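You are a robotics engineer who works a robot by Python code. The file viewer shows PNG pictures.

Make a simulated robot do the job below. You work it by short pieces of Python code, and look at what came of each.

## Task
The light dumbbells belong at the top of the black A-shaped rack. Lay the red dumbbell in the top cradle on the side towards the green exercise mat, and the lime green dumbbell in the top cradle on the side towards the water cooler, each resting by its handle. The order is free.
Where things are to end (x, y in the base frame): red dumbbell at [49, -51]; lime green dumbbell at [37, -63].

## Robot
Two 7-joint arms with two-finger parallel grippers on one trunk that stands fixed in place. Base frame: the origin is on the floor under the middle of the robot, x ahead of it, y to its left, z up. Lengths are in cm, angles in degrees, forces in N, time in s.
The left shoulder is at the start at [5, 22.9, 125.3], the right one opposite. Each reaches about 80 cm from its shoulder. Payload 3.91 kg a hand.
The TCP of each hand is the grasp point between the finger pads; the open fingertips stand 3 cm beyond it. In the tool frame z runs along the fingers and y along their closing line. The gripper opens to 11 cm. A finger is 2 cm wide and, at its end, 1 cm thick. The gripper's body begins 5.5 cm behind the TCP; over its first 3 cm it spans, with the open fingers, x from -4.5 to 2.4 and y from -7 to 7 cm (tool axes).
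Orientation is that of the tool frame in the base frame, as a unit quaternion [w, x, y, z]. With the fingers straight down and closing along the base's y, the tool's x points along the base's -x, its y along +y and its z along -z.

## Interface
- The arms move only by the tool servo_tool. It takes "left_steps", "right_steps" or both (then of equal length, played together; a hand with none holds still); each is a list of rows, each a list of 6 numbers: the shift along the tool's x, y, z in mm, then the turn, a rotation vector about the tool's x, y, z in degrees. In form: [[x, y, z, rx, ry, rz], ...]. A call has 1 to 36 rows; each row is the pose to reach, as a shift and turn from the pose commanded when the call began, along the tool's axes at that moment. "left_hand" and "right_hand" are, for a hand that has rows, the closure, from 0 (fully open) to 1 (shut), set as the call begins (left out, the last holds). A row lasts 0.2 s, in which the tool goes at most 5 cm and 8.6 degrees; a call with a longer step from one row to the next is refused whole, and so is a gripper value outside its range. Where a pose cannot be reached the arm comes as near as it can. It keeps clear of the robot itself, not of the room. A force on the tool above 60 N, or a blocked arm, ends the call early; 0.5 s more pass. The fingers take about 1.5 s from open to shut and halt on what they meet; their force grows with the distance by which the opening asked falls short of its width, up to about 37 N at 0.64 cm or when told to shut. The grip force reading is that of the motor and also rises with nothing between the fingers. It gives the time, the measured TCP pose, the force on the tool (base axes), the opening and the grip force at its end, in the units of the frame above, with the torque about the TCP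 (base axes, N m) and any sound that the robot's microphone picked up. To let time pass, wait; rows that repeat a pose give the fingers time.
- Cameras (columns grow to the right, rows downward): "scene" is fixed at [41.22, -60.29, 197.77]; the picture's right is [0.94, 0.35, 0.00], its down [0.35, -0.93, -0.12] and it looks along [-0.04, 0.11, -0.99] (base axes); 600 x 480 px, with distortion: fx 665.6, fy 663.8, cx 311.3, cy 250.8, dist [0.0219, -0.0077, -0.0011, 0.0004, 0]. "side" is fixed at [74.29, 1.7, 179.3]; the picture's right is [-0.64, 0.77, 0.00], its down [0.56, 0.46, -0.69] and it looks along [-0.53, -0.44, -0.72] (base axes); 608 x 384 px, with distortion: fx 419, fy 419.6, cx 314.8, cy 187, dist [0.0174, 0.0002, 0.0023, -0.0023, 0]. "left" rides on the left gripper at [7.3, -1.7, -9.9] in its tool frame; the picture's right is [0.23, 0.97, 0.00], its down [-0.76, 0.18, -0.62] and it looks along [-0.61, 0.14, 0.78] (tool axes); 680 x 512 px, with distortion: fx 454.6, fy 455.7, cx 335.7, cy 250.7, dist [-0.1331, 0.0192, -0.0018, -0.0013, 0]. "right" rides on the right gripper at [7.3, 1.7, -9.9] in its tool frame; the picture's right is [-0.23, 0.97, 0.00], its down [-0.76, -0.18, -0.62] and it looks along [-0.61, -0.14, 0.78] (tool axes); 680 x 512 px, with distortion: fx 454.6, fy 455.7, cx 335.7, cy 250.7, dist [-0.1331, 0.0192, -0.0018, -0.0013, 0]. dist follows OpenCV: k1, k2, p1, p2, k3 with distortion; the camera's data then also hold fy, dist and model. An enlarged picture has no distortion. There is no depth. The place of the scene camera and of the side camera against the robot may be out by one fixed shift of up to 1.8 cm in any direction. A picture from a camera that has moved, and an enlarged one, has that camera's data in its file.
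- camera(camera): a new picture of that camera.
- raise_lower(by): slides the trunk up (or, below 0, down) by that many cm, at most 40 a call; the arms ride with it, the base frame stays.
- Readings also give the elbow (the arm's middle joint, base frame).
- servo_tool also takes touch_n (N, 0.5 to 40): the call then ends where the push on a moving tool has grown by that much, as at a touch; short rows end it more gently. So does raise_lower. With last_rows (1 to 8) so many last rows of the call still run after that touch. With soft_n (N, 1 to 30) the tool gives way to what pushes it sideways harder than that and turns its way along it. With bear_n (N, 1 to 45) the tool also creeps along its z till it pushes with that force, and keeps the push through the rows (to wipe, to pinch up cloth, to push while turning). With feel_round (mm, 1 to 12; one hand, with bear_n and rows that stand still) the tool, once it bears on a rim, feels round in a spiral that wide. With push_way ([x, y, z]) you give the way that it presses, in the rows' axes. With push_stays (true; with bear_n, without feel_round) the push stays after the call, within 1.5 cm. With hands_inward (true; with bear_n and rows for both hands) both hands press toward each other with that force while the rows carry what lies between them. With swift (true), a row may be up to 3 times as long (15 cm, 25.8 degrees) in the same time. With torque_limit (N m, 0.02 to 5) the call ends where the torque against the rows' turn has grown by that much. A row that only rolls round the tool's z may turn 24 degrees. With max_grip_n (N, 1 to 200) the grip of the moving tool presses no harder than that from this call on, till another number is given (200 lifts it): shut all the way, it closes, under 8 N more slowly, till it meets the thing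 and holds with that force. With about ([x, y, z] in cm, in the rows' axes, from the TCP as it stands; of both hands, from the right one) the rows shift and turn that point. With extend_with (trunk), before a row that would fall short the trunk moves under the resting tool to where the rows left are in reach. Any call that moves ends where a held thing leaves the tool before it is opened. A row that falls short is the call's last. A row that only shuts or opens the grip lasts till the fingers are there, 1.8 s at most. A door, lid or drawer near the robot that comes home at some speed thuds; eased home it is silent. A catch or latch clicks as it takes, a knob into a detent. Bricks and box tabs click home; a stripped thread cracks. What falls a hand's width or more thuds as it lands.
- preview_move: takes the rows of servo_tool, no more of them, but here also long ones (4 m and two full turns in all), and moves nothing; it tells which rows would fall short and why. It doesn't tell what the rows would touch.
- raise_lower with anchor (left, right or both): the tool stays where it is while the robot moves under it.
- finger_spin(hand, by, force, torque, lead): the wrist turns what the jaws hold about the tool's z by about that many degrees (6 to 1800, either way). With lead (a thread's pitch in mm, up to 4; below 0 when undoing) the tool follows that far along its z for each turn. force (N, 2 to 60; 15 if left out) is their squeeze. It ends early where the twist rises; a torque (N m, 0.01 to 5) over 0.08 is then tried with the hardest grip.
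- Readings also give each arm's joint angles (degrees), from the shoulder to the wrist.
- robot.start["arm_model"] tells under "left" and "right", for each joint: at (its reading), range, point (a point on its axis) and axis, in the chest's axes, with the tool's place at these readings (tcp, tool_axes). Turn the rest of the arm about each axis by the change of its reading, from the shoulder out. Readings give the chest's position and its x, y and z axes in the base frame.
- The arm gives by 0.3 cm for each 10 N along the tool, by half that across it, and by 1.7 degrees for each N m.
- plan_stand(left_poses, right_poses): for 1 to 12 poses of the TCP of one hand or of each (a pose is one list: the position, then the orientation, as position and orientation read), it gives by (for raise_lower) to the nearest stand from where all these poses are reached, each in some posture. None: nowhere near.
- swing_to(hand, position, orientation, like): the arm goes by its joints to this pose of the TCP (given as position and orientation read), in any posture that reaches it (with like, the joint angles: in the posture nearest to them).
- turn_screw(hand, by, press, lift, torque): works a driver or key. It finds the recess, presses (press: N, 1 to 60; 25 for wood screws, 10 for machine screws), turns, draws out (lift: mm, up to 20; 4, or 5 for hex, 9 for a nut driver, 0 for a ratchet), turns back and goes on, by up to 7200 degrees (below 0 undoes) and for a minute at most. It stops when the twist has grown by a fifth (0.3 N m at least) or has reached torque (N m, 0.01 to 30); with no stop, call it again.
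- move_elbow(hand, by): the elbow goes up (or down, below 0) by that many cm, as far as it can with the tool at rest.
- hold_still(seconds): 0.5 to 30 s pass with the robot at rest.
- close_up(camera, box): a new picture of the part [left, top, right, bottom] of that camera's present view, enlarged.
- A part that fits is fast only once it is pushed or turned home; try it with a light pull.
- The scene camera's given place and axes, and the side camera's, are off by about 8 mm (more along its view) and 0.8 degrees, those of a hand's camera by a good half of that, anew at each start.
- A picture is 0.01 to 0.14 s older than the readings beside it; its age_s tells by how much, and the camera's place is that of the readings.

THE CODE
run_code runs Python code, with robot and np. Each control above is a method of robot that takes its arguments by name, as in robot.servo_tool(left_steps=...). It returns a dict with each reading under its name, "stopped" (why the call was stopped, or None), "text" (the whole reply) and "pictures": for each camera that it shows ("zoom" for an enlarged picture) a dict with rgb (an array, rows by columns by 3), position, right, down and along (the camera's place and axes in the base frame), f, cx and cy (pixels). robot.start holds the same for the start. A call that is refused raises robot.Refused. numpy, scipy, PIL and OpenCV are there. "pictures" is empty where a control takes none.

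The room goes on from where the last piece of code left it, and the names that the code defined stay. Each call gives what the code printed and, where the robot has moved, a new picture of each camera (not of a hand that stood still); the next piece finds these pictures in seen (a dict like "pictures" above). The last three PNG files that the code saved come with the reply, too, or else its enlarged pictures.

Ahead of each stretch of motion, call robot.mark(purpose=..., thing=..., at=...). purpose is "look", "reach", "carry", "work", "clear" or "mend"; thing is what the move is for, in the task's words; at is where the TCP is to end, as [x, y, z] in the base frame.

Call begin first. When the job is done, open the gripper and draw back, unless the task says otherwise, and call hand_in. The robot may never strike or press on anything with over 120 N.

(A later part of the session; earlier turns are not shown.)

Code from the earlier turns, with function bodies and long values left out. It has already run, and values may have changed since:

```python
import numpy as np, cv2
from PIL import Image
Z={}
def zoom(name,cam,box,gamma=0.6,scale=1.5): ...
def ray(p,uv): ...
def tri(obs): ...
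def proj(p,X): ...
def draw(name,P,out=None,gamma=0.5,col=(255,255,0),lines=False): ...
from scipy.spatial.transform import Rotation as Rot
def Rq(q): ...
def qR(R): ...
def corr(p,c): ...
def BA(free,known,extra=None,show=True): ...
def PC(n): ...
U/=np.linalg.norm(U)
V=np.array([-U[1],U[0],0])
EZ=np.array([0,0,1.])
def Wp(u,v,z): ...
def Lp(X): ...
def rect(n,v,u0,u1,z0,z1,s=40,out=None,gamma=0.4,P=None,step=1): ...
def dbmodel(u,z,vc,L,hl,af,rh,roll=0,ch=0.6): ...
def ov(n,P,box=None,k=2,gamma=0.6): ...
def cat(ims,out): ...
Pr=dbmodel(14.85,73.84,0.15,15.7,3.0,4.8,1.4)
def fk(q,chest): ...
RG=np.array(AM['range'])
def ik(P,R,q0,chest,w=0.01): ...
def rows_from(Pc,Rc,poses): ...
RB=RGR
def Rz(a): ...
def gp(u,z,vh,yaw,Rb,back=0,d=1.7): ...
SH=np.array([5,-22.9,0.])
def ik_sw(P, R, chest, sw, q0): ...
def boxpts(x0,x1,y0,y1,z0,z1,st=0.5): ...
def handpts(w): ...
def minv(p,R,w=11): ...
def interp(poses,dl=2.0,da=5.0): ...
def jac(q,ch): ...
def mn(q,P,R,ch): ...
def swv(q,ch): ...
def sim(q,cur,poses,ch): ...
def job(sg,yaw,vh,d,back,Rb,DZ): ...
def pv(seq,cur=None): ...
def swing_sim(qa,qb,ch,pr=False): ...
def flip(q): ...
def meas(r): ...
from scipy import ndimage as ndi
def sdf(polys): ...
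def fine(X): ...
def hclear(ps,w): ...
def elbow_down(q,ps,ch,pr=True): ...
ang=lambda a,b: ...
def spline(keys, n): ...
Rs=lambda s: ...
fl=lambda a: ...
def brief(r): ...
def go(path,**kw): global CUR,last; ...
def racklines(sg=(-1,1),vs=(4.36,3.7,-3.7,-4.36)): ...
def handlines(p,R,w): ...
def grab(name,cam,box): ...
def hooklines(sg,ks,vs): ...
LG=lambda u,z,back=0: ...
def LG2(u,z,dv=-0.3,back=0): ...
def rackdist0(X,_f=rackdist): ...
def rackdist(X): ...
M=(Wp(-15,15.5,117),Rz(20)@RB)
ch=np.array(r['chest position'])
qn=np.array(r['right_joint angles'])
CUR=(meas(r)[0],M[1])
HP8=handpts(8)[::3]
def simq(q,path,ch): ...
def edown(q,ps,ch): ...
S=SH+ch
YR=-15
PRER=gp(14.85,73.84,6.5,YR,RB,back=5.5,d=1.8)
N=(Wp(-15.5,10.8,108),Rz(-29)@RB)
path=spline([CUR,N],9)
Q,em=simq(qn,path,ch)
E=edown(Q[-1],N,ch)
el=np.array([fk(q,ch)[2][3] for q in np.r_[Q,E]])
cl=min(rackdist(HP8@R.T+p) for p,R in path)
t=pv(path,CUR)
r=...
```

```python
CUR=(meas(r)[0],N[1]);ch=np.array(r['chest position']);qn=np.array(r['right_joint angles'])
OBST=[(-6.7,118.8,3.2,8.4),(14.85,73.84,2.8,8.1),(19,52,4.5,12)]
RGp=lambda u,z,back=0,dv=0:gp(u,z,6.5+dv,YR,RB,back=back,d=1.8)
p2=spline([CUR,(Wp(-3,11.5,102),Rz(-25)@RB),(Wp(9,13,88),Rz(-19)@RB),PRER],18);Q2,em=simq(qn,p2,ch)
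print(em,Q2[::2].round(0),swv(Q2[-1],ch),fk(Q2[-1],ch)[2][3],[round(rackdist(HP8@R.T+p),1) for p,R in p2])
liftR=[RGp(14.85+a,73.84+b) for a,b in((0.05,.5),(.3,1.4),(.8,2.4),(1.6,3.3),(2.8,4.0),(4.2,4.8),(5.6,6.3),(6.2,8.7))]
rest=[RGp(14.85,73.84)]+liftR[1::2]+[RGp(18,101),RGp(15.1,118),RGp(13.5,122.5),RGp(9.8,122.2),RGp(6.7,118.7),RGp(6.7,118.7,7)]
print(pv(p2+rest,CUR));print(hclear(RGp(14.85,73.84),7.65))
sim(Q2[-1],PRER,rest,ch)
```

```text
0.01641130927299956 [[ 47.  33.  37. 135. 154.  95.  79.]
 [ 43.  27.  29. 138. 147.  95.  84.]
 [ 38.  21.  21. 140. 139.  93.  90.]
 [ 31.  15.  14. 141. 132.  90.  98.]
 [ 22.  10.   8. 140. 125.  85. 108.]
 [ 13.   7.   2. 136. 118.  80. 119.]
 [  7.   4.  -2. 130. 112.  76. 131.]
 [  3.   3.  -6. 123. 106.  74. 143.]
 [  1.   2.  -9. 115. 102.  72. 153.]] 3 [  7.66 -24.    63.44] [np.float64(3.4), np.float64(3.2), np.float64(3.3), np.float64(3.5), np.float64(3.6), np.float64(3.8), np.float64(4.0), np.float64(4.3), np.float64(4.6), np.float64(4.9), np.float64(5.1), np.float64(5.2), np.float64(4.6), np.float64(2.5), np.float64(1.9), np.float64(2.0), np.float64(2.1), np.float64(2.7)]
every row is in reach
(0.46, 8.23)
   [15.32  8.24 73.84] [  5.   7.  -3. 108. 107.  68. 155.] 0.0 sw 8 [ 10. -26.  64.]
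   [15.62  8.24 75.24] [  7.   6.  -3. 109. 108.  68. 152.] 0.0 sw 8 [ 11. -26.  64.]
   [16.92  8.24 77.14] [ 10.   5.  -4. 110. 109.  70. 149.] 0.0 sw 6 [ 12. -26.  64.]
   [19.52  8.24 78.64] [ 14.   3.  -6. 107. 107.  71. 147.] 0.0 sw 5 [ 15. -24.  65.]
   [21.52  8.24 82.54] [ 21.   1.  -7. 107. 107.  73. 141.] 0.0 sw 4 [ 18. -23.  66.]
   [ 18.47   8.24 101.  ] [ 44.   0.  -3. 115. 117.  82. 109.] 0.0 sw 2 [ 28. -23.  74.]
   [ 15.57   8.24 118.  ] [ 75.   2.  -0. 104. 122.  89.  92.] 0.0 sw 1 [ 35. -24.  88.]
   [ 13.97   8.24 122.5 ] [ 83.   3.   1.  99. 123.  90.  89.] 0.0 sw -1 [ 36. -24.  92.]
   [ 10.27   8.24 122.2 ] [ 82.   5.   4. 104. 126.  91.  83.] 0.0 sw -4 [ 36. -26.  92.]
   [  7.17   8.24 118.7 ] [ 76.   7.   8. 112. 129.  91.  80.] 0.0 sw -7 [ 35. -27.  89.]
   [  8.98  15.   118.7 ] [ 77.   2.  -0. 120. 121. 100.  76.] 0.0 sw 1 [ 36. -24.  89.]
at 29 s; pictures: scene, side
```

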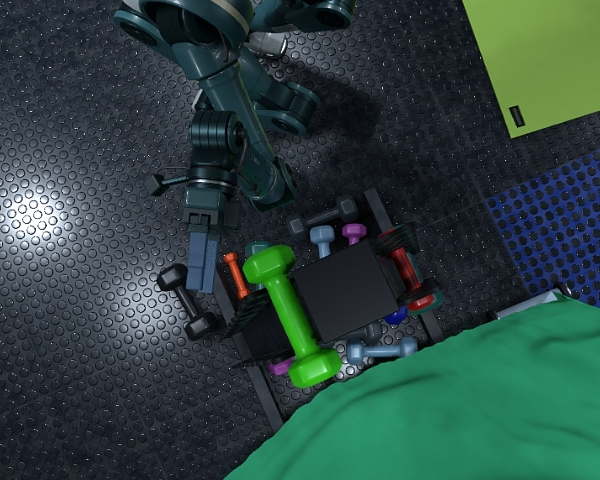

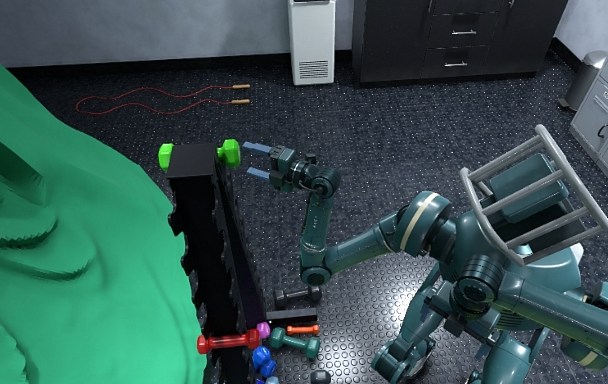

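```python
PRER=RGp(14.85,73.84,6.2)
p2=spline([CUR,(Wp(-3,11.5,102),Rz(-25)@RB),(Wp(9,13.6,88),Rz(-19)@RB),PRER],18)
t=pv(p2,CUR);print(t)
if t.startswith('every'):
    robot.mark(purpose='reach',thing='red dumbbell',at=fl(RGp(14.85,73.84)[0]))
    r=go(p2)
    grab('r13','right',[150,0,550,300]);grab('d8','side',[180,290,330,384])
    cat([ov('r13',hooklines(1,(3,4),(4.36,))+Pr,box=[0,0,680,512],k=1.3,gamma=.5),ov('d8',Pr+handlines(*meas(r),7.65),box=[0,0,608,384],k=1.4)],'a.png')
```

```text
every row is in reach
t 33.5 stopped None | uvz [16.98 14.1  73.93] z [0.498, -0.867, 0.002] y [0.004, -0.0, -1.0]
   F [0.3, 0.2, 0.9] T [0.02, -0.02, 0.0] w 7.65 g 0.0 q [1.5, 4.6, -11.3, 113.5, 102.0, 74.9, 155.3] elbow [7.85, -24.62, 63.18] chest [-0.01, -0.1, 94.45]
at 33 s; pictures: scene, right, side, a.png
```

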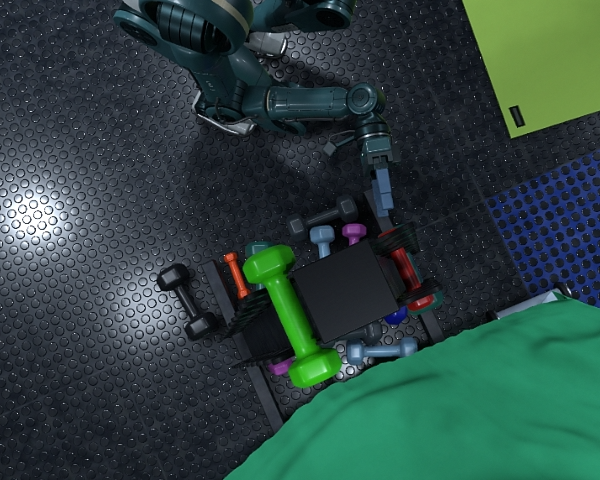

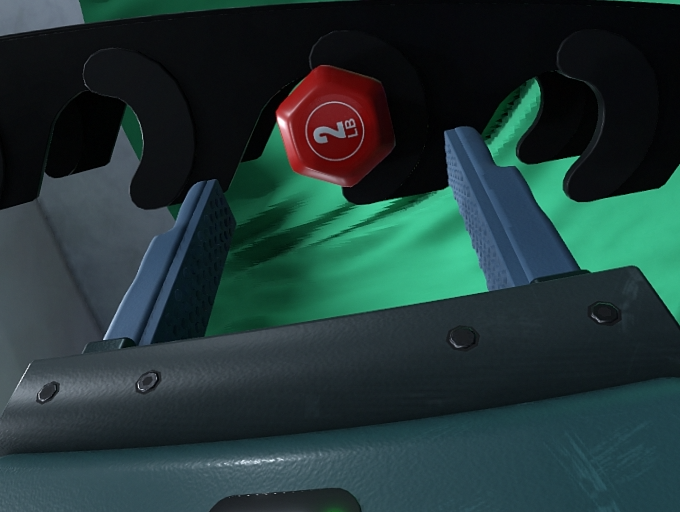

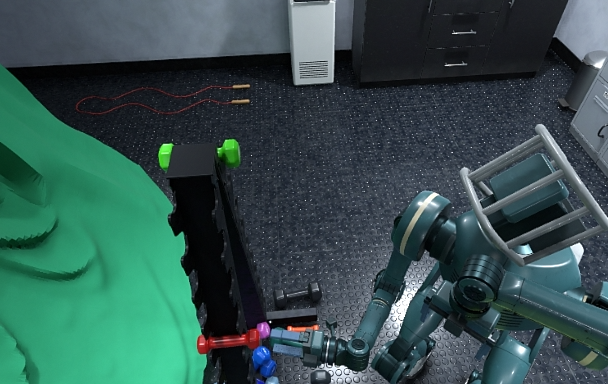

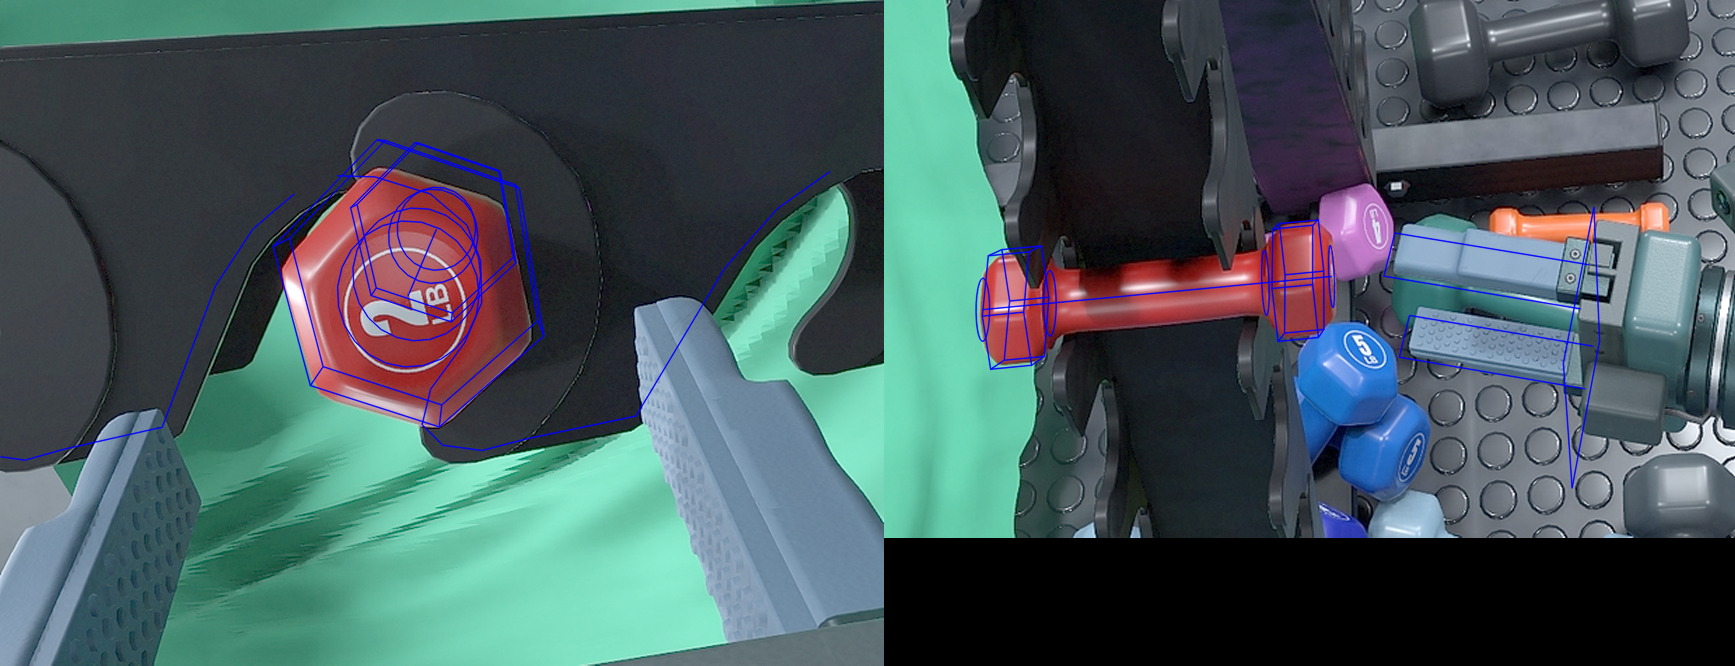

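```python
CUR=(meas(r)[0],CUR[1]);UR=15.08
app=spline([CUR,RGp(UR,73.85,3),RGp(UR,73.85)],6)
robot.mark(purpose='reach',thing='red dumbbell',at=fl(app[-1][0]))
r=go(app)
if not r['stopped'] and np.linalg.norm(r['right_contact_force'])<4:
    r=go([CUR],right_hand=1.0)
grab('r14','right',[150,60,550,360]);grab('d9','side',[180,300,310,384])
cat([ov('r14',[],box=[0,0,680,512],k=1.2,gamma=.5),ov('d9',[],box=[0,0,608,384],k=1.4)],'a.png')
```

```text
t 35.1 stopped None | uvz [15.37  8.15 73.78] z [0.498, -0.867, 0.002] y [0.004, -0.0, -1.0]
   F [0.4, -0.3, 0.5] T [0.03, -0.01, 0.03] w 7.65 g 0.1 q [5.9, 9.1, -5.4, 107.7, 108.8, 70.3, 156.4] elbow [10.03, -27.76, 64.21] chest [-0.01, -0.1, 94.41]
t 36.3 stopped None | uvz [15.51  8.19 73.91] z [0.498, -0.867, 0.002] y [0.004, -0.0, -1.0]
   F [0.2, -0.3, 3.1] T [0.06, 0.06, 0.03] w 4.63 g 36.6 q [5.9, 9.1, -5.4, 107.7, 108.7, 70.2, 156.3] elbow [10.03, -27.76, 64.21] chest [-0.02, -0.09, 94.41]
at 36 s; pictures: scene, right, side, a.png
```

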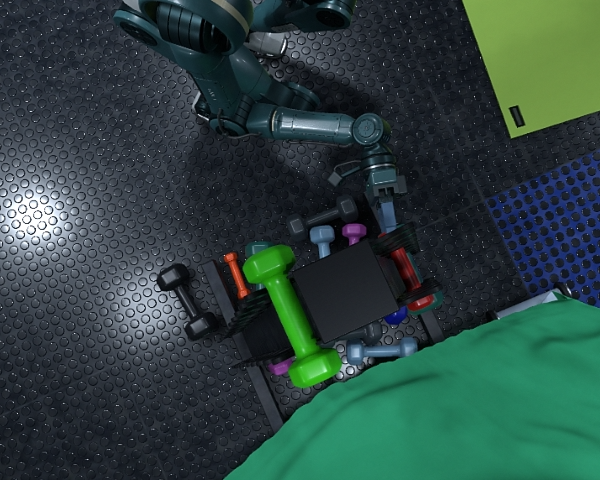

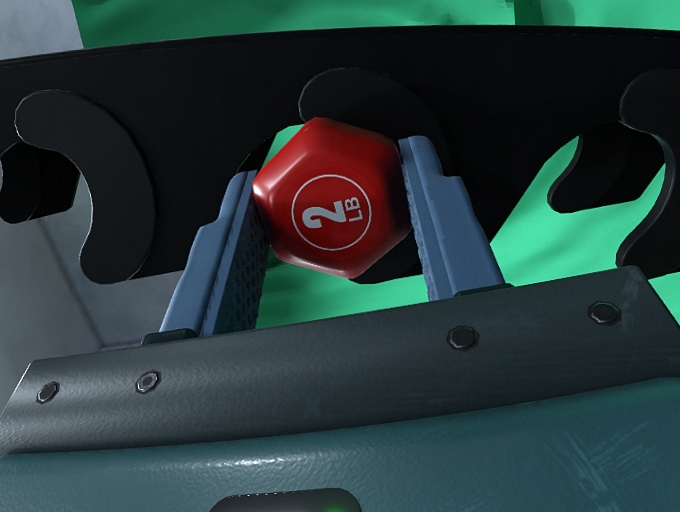

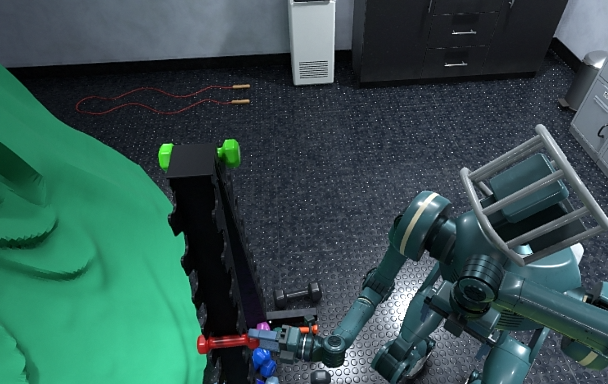

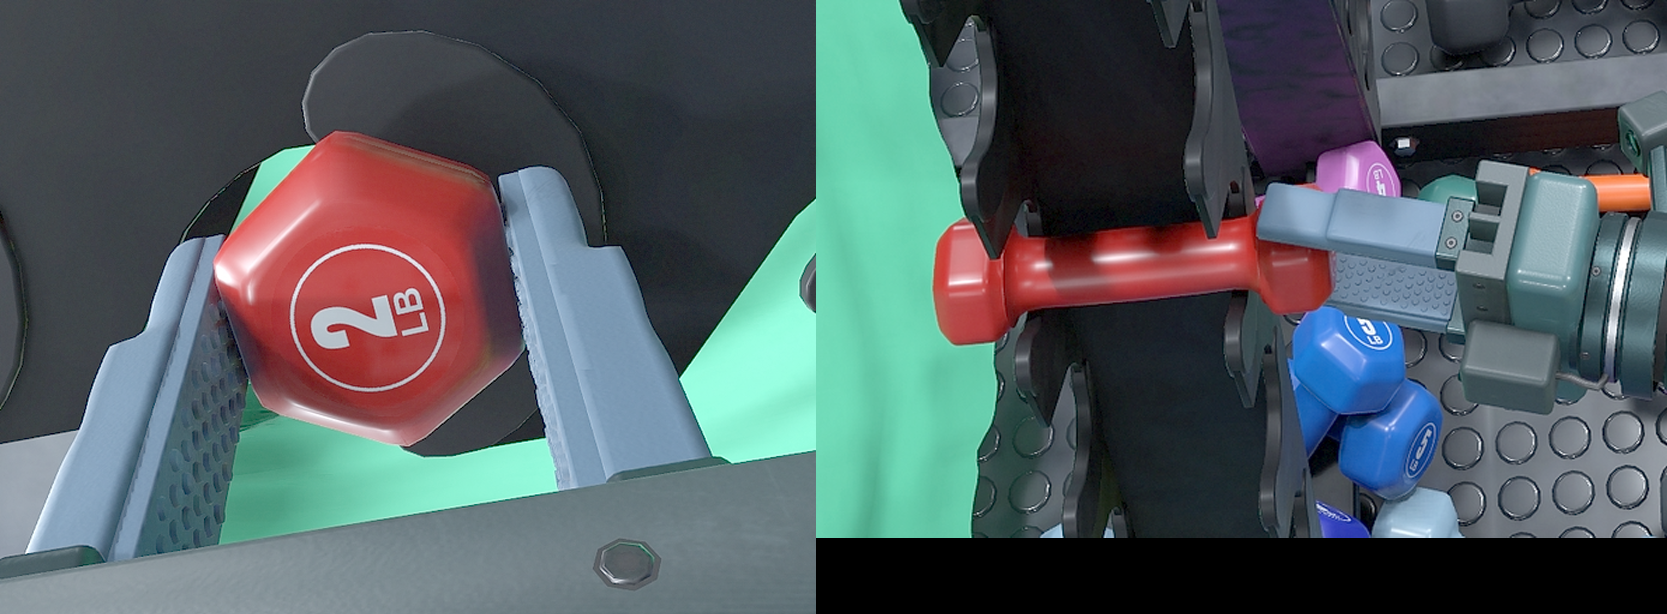

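```python
liftR=[RGp(UR+a,73.9+b) for a,b in((0.05,.5),(.25,1.3),(.6,2.1),(1.5,3.3),(2.8,4.2),(4.2,5.0),(5.6,6.5),(6.2,8.9))]
robot.mark(purpose='carry',thing='red dumbbell',at=fl(RGp(6.75,118.7)[0]))
r=go(liftR[:3])
grab('r15','right',[150,60,550,360]);grab('d10','side',[180,300,310,384])
p,R=meas(r);dlt=Lp(p)-np.array([15.51,8.19,73.91]);print(dlt)
Pr2=dbmodel(14.85+dlt[0],73.84+dlt[2],0.15+dlt[1],15.7,3.0,4.8,1.4)
cat([ov('r15',[],box=[0,0,680,512],k=1.2,gamma=.5),ov('d10',Pr2,box=[0,0,608,384],k=1.4)],'a.png')
```

```text
t 37.7 stopped None | uvz [16.11  8.11 75.81] z [0.503, -0.864, -0.01] y [-0.003, 0.01, -1.0]
   F [0.2, 0.5, -7.7] T [0.59, 0.51, 0.0] w 4.63 g 35.6 q [8.1, 8.1, -5.1, 109.6, 110.4, 70.9, 151.6] elbow [11.26, -27.07, 64.21] chest [0.04, -0.15, 94.41]
[ 0.6  -0.08  1.9 ]
at 38 s; pictures: scene, right, side, a.png
```

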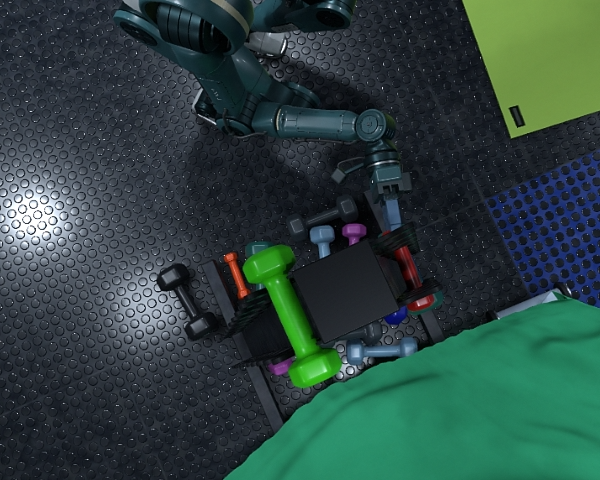

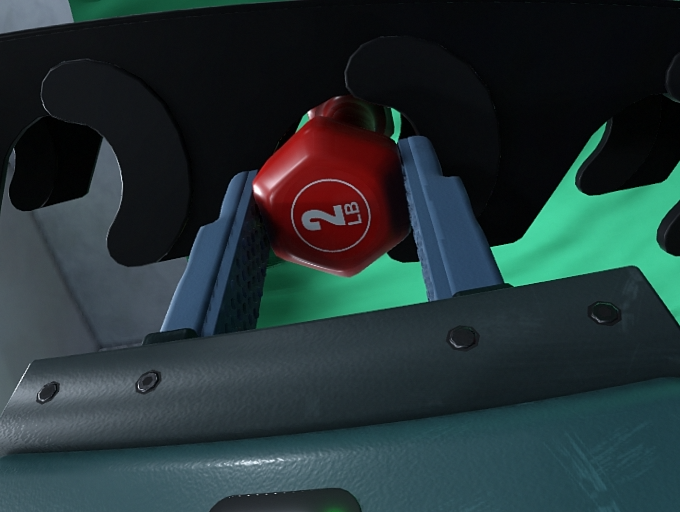

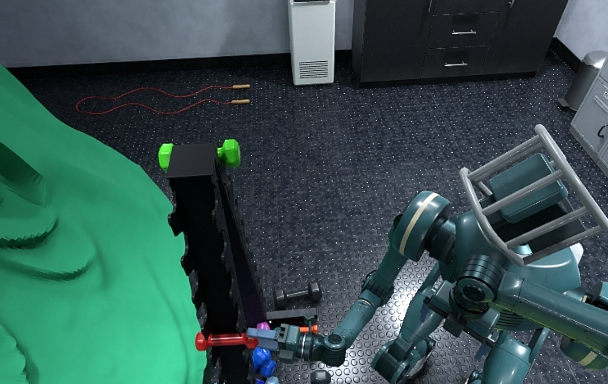

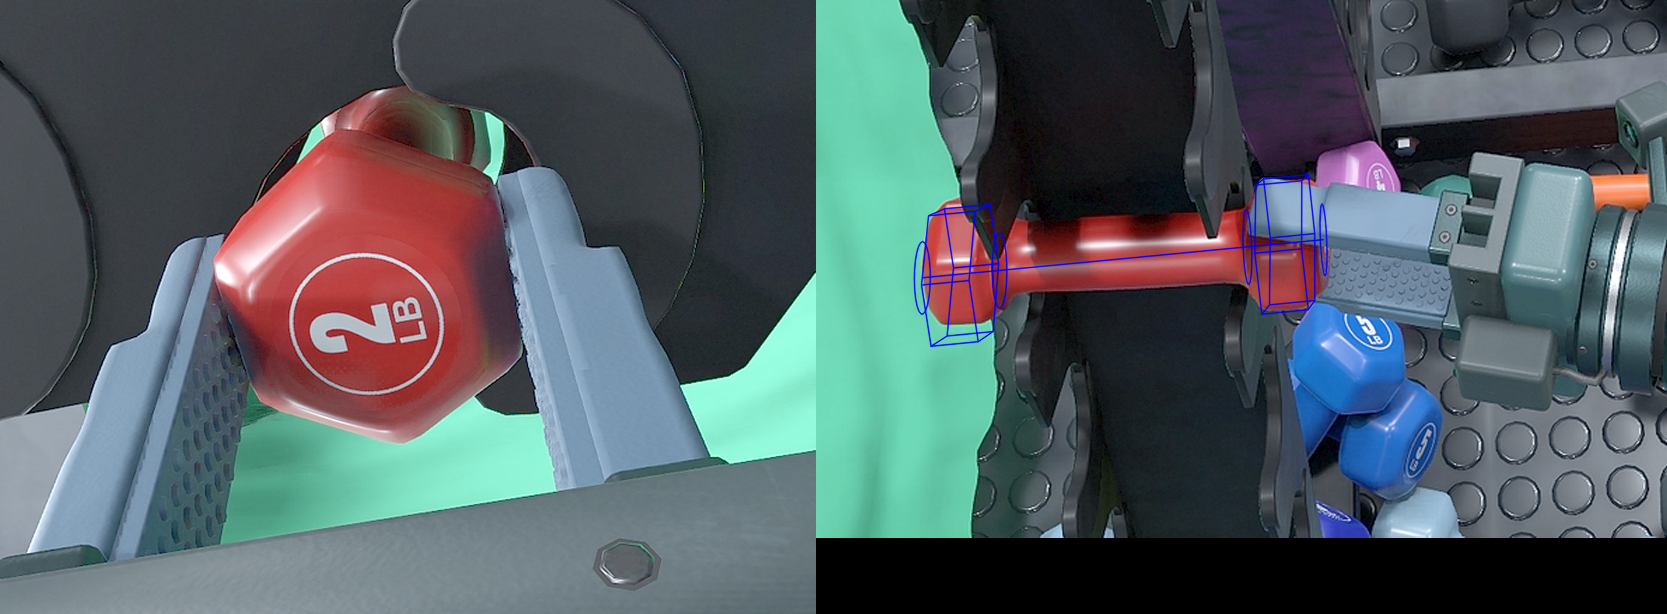

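```python
grab('r16','right',[150,60,550,360]);grab('d11','side',[180,300,310,384]);grab('s13','scene',[340,215,465,320])
r=robot.hold_still(seconds=1.0);brief(r)
grab('r17','right',[150,60,550,360]);grab('d12','side',[180,300,310,384]);grab('s14','scene',[340,215,465,320])
def redmask(n):
    a=Z[n]['rgb'].astype(int);return (a[...,0]>1.5*a[...,1]+10)&(a[...,0]>1.5*a[...,2]+10)
for n in('d9','d10','d11','d12'):
    m=redmask(n);m[:,135:]=0;y,x=np.nonzero(m);print(n,x.min(),y.min(),y.max(),x.mean().round(1),y.mean().round(1))
def label(n):
    a=Z[n]['rgb'].astype(int);m=(a.min(2)>90)&(a.max(2)-a.min(2)<40);yy,xx=np.mgrid[:m.shape[0],:m.shape[1]];m&=np.hypot(xx-306,yy-268)<75;y,x=np.nonzero(m);return x.mean().round(1),y.mean().round(1)
for n in('r14','r15','r16','r17'):print(n,label(n))
cat([ov('s14',Pr2,box=[0,0,600,479],k=1.2),ov('d12',Pr2,box=[0,0,608,384],k=1.4)],'a.png')
cat([ov(n,[],box=[150,30,500,400],k=1.3,gamma=.5) for n in('r14','r15','r17')],'b.png')
```

```text
t 38.7 stopped None | uvz [16.09  8.16 75.77] z [0.501, -0.865, 0.0] y [0.001, 0.0, -1.0]
   F [0.0, -0.2, -8.5] T [0.56, 0.47, 0.0] w 4.63 g 35.3 q [7.9, 8.2, -5.3, 109.5, 109.9, 70.7, 152.2] elbow [11.29, -27.21, 64.06] chest [0.04, -0.14, 94.41]
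d9 84 157 245 109.1 204.8
d10 76 142 230 104.4 191.5
d11 76 142 230 104.4 191.5
d12 77 142 230 104.8 191.3
r14 (np.float64(304.3), np.float64(265.4))
r15 (np.float64(303.5), np.float64(270.0))
r16 (np.float64(303.6), np.float64(270.1))
r17 (np.float64(303.5), np.float64(269.9))
at 39 s; pictures: scene, side, a.png, b.png
```

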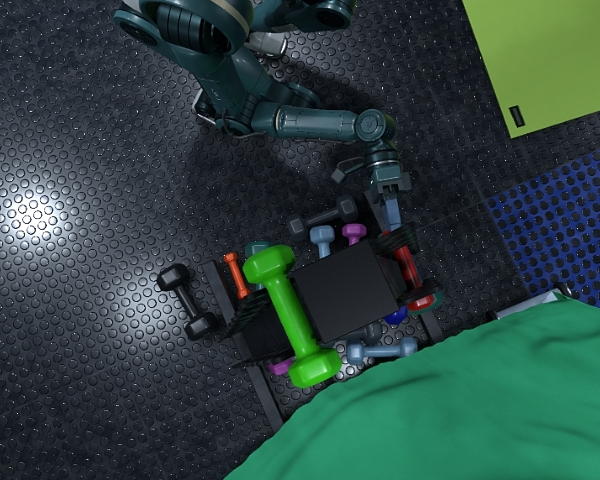

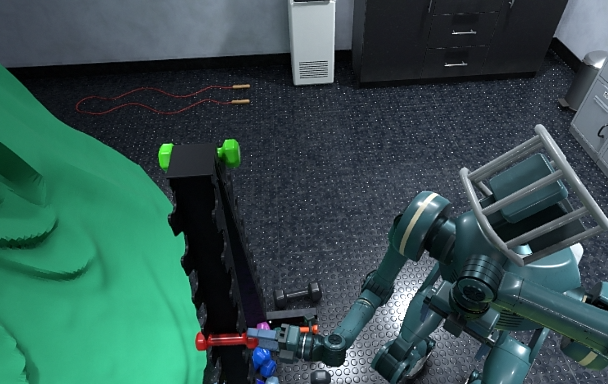

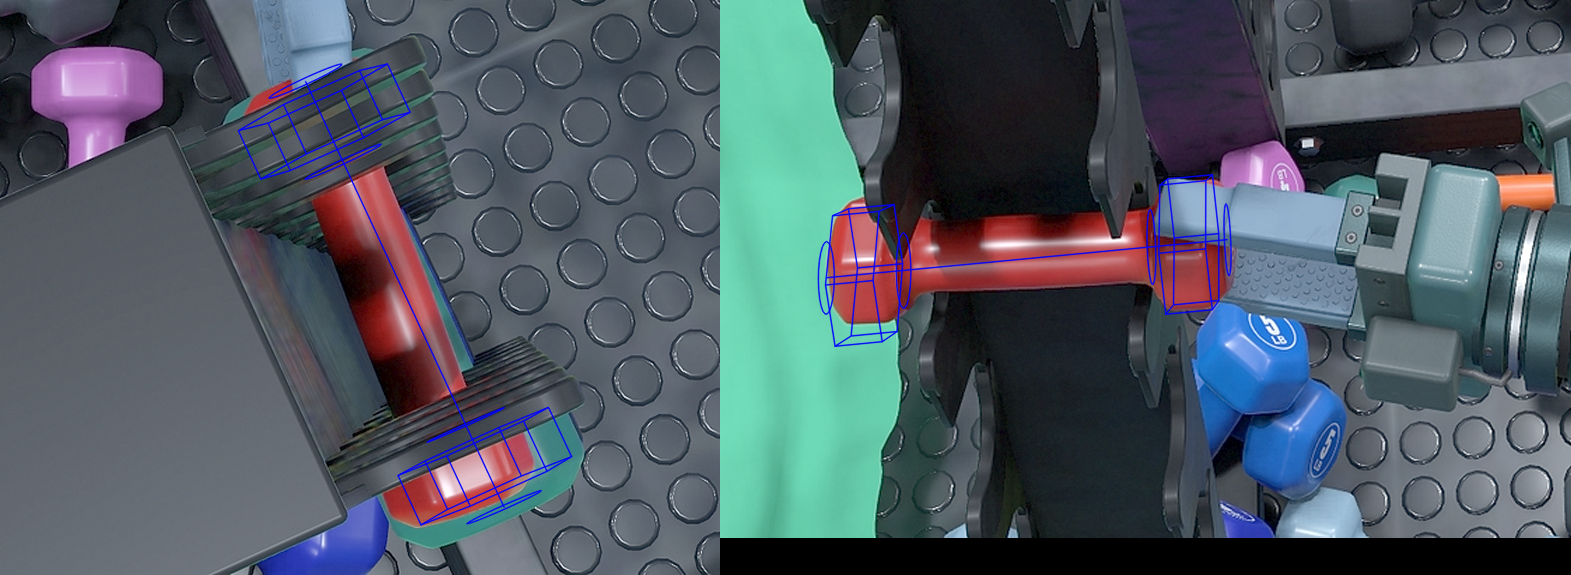

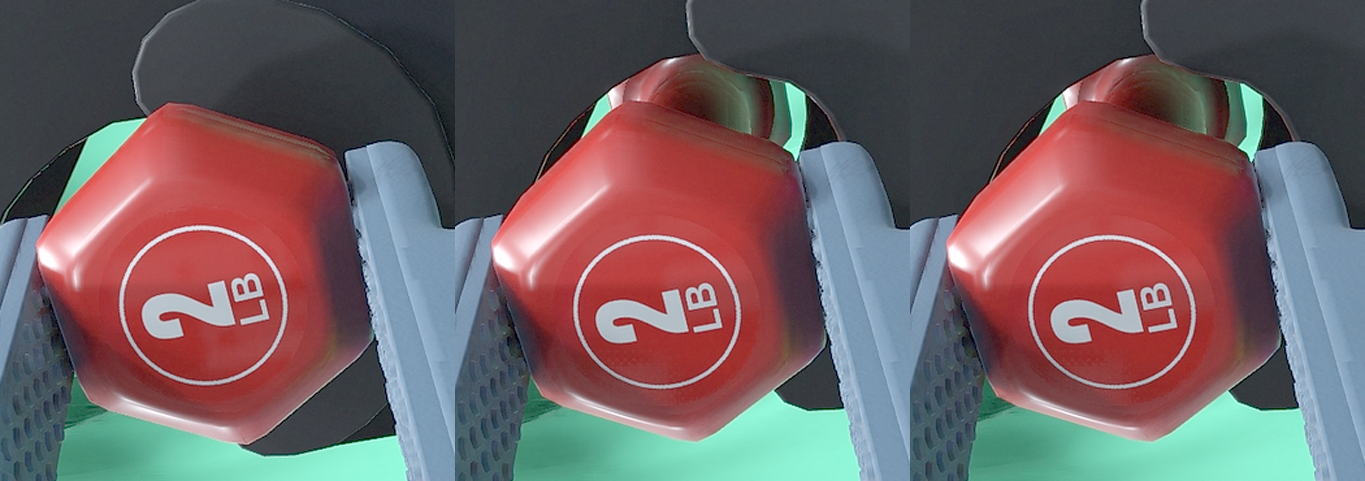

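```python
def handle_plane(n,u,z,vs,w=2.3):
    # mid-line of the red handle across the picture, as a plane through the camera
    p=PC(n);m=redmask(n).astype(float);mids=[]
    for v in vs:
        X=Wp(u,v,z);e=np.cross(X-p['position'],V);e/=np.linalg.norm(e)
        t=np.linspace(-w,w,400);uv=proj(p,X+t[:,None]*e);s=ndi.map_coordinates(m,[uv[:,1],uv[:,0]],order=1)>.5
        a,b=t[s].min(),t[s].max();mids.append((v,(a+b)/2,b-a))
    mids=np.array(mids);print(n,mids[:,1].round(2),mids[:,2].round(2))
    return np.polyfit(mids[:,0],mids[:,1],1),np.array([e@U,e@EZ])
def axis(ns,nd,u,z):
    (a,e1),(b,e2)=handle_plane(ns,u,z,np.linspace(-1,3,6)),handle_plane(nd,u,z,np.linspace(-3,3,6))
    s=np.linalg.solve(np.array([e1,e2]),np.array([a,b]))
    print('du/dv,dz/dv deg',np.degrees(s[:,0]),'u,z at v=0',s[:,1]+[u,z]);return s
axis('s3','d3',14.85,73.84);axis('s14','d12',15.1,75.7)
for k,o in {'n':[('s14',(349/1.2,182.5/1.2))],'f':[('s14',(430/1.2,401.5/1.2))]}.items():
    oo,d=ray(PC('s14'),o[0][1]);print(k,Lp(oo+d*(75.7-oo[2])/d[2]))
```

```text
s3 [-0.03 -0.02 -0.02  0.4   0.03 -0.03] [2.63 2.7  2.66 1.8  2.54 2.66]
d3 [ 0.07  0.03 -0.07 -0.03 -0.02  0.09] [2.65 2.57 2.77 2.77 2.71 2.33]
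du/dv,dz/dv deg [0.79 1.96] u,z at v=0 [14.88 73.88]
s14 [-0.22 -0.16  0.19  0.42  0.03  0.09] [2.67 2.71 2.14 1.76 2.62 2.63]
d12 [ 0.09 -0.02 -0.03  0.07  0.13  0.14] [2.4  2.62 2.76 2.65 2.65 2.63]
du/dv,dz/dv deg [3.97 5.8 ] u,z at v=0 [15.1  75.54]
n [15.35  4.18 75.7 ]
f [14.71 -3.61 75.7 ]
at 39 s; pictures: none, as the robot has not moved
```

```python
def tilted(P,piv,yaw,droop):
    Rm=Rz(yaw)@Rot.from_rotvec(U*np.radians(droop)).as_matrix()
    return [[piv+Rm@(np.array(x)-piv) for x in q] for q in P]
ims=[]
for dr in(0,3):
    Pm=tilted(dbmodel(15.72,75.75,0.13,15.7,3.0,4.7,1.35),Wp(15.72,6.3,75.75),-4.4,dr)
    print(Lp(Pm[-1][0]))
    ims.append(ov('r17',Pm,box=[150,30,500,400],k=2,gamma=.5))
cat(ims,'b.png')
```

```text
[14.64 -7.68 75.75]
[14.65 -7.66 75.02]
at 39 s; pictures: b.png
```

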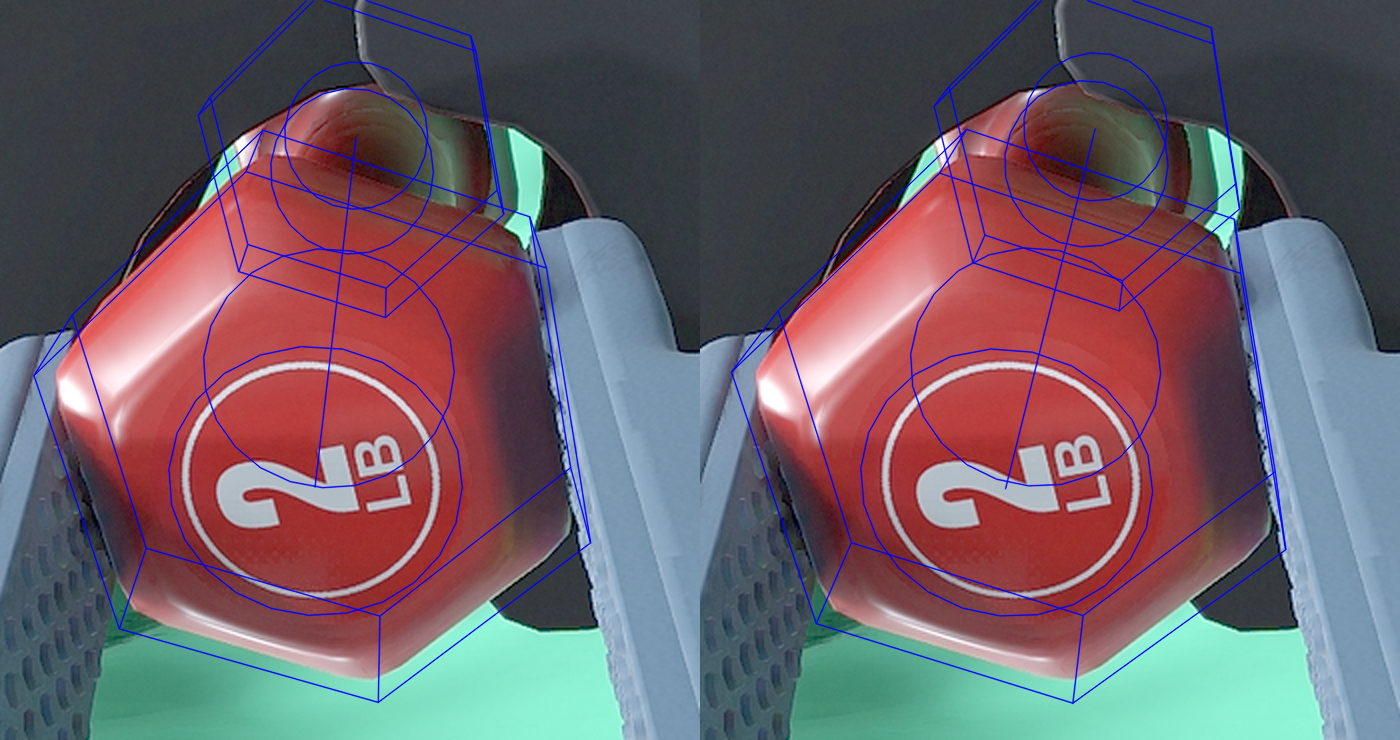

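```python
RG2=lambda u,z,yaw=-10.6,dv=0,back=0:gp(u,z,6.5+dv,yaw,RB,back=back,d=1.8)
out=[RG2(UR+a,73.9+b,y) for a,b,y in((.7,2.5,-14.3),(1.0,3.1,-13),(1.6,3.7,-11.7),(2.5,4.3,-10.8),(3.6,4.9,-10.6),(4.7,5.8,-10.6),(5.7,7.0,-10.6),(6.3,8.7,-10.6),(6.4,10.9,-10.6))]
up=[RG2(u,z) for u,z in zip(np.linspace(21.65,15.7,13)[1:],np.linspace(84.8,117.5,13)[1:])]+[RG2(15.25,119.7),RG2(14.85,121.2),RG2(14.5,122.1),RG2(14.3,122.5)]
t=pv(out+up,CUR);print(t)
if t.startswith('every'):
    robot.mark(purpose='carry',thing='red dumbbell',at=fl(RG2(6.75,118.7)[0]))
    r=go(out+up)
    grab('r18','right',[150,60,550,360]);grab('d13','side',[100,160,280,275]);grab('s15','scene',[350,160,530,330])
    p,R=meas(r);c=Lp(p+1.8*R[:,2]);print(c,label('r18'))
    Pm=dbmodel(c[0],c[2],c[1]-6.3,15.7,3.0,4.7,1.35)
    cat([ov('s15',Pm,box=[0,0,600,479],k=1.4),ov('d13',Pm,box=[0,0,608,384],k=1.4)],'a.png')
    Image.fromarray(ov('r18',Pm+hooklines(1,(0,),(4.36,)),box=[0,0,680,512],k=1.4,gamma=.5)).save('b.png')
```

```text
every row is in reach
t 44.8 stopped None | uvz [ 14.53   8.47 122.43] z [0.562, -0.827, 0.003] y [0.001, -0.003, -1.0]
   F [-0.4, -0.5, -8.7] T [0.56, 0.48, 0.0] w 4.63 g 35.5 q [82.9, 6.2, -1.7, 100.4, 130.1, 93.8, 89.1] elbow [35.8, -26.36, 92.59] chest [0.03, -0.02, 94.41]
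[ 14.19   6.7  122.43] (np.float64(298.8), np.float64(236.1))
at 45 s; pictures: scene, right, side, a.png, b.png
```

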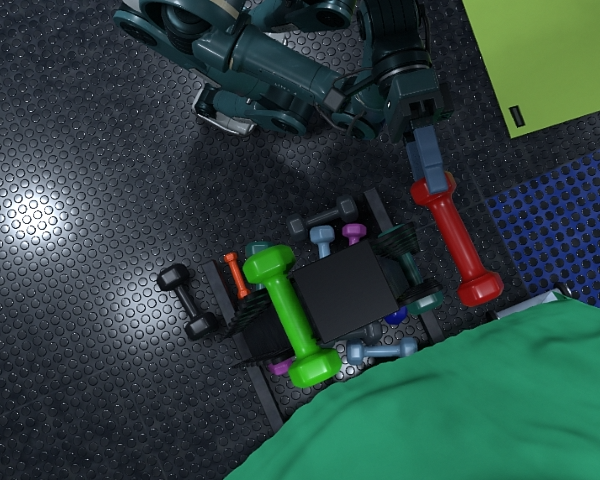

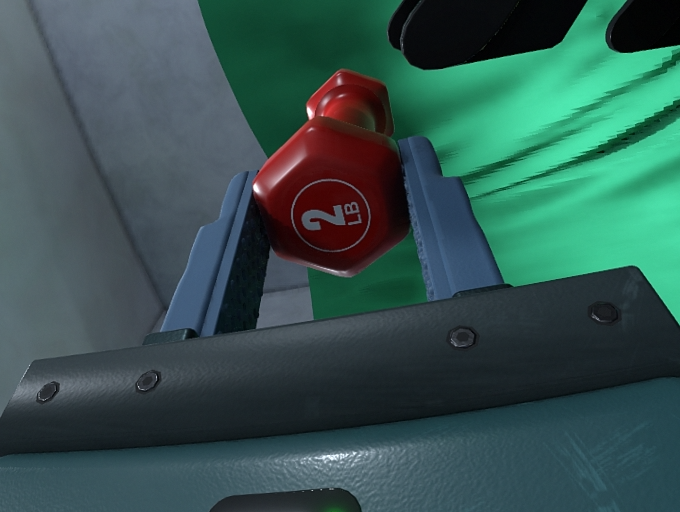

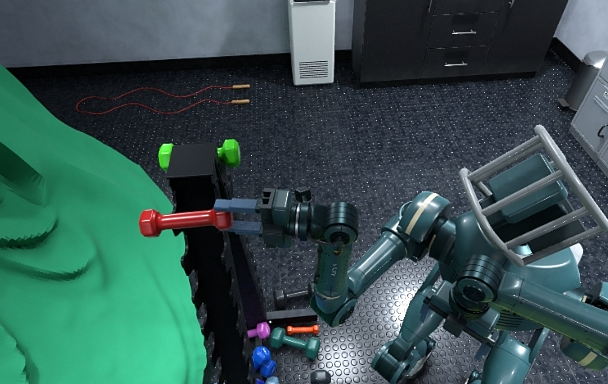

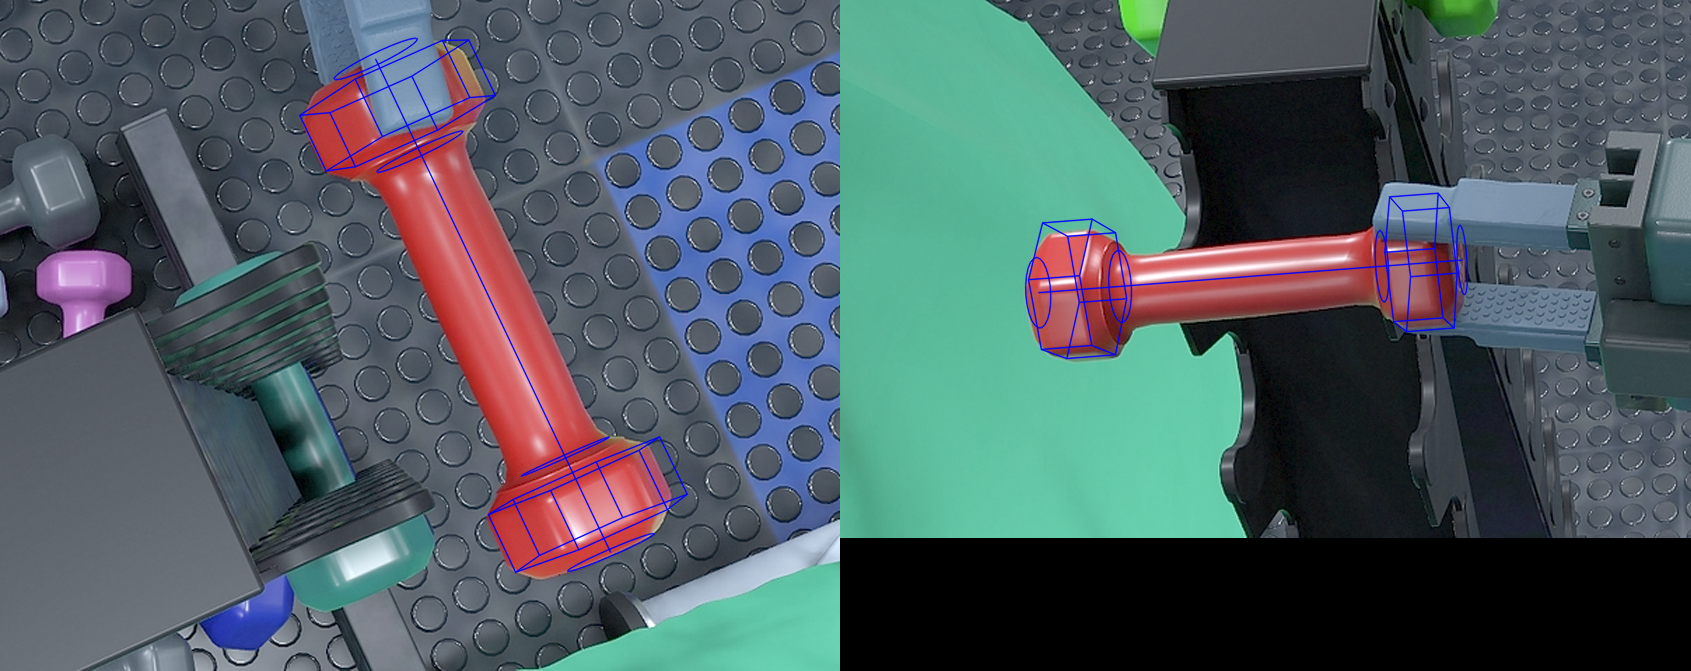

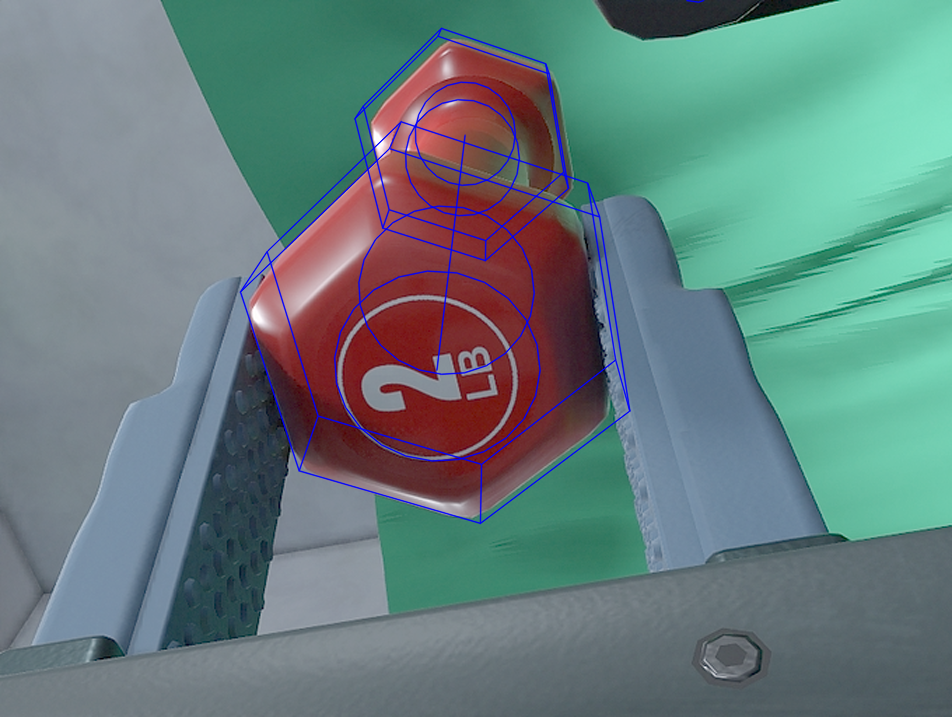

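```python
CUR=(meas(r)[0],CUR[1])
place=[RG2(u,z,-10.2,dv) for u,z,dv in((13.7,122.55,.1),(12.7,122.55,0),(11.3,122.45,-.05),(9.8,122.1,-.05),(8.6,121.4,-.05),(7.8,120.6,-.05),(7.2,119.8,-.05),(6.85,119.2,-.05),(6.72,118.8,-.05),(6.7,118.58,-.05))]
print([hclear(p,4.63)[0] for p in place]);t=pv(place,CUR);print(t)
if t.startswith('every'):
    robot.mark(purpose='carry',thing='red dumbbell',at=fl(place[-1][0]))
    r=go(place)
    grab('d14','side',[120,120,300,235]);grab('s16','scene',[300,180,480,350])
    cat([ov('s16',[],box=[0,0,600,479],k=1.3),ov('d14',[],box=[0,0,608,384],k=1.4)],'a.png')
```

```text
[1.98, 1.17, 0.73, 0.47, 0.47, 0.47, 0.47, 0.47, 0.47, 0.47]
every row is in reach
t 47.1 stopped None | uvz [  7.05   8.28 118.65] z [0.569, -0.822, 0.025] y [0.018, -0.018, -1.0]
   F [-0.7, 0.2, -2.6] T [-0.02, -0.05, -0.02] w 4.63 g 36.0 q [75.0, 11.7, 6.9, 114.9, 137.9, 93.7, 80.7] elbow [34.92, -29.34, 88.65] chest [-0.05, 0.01, 94.39]
at 47 s; pictures: scene, right, side, a.png
```

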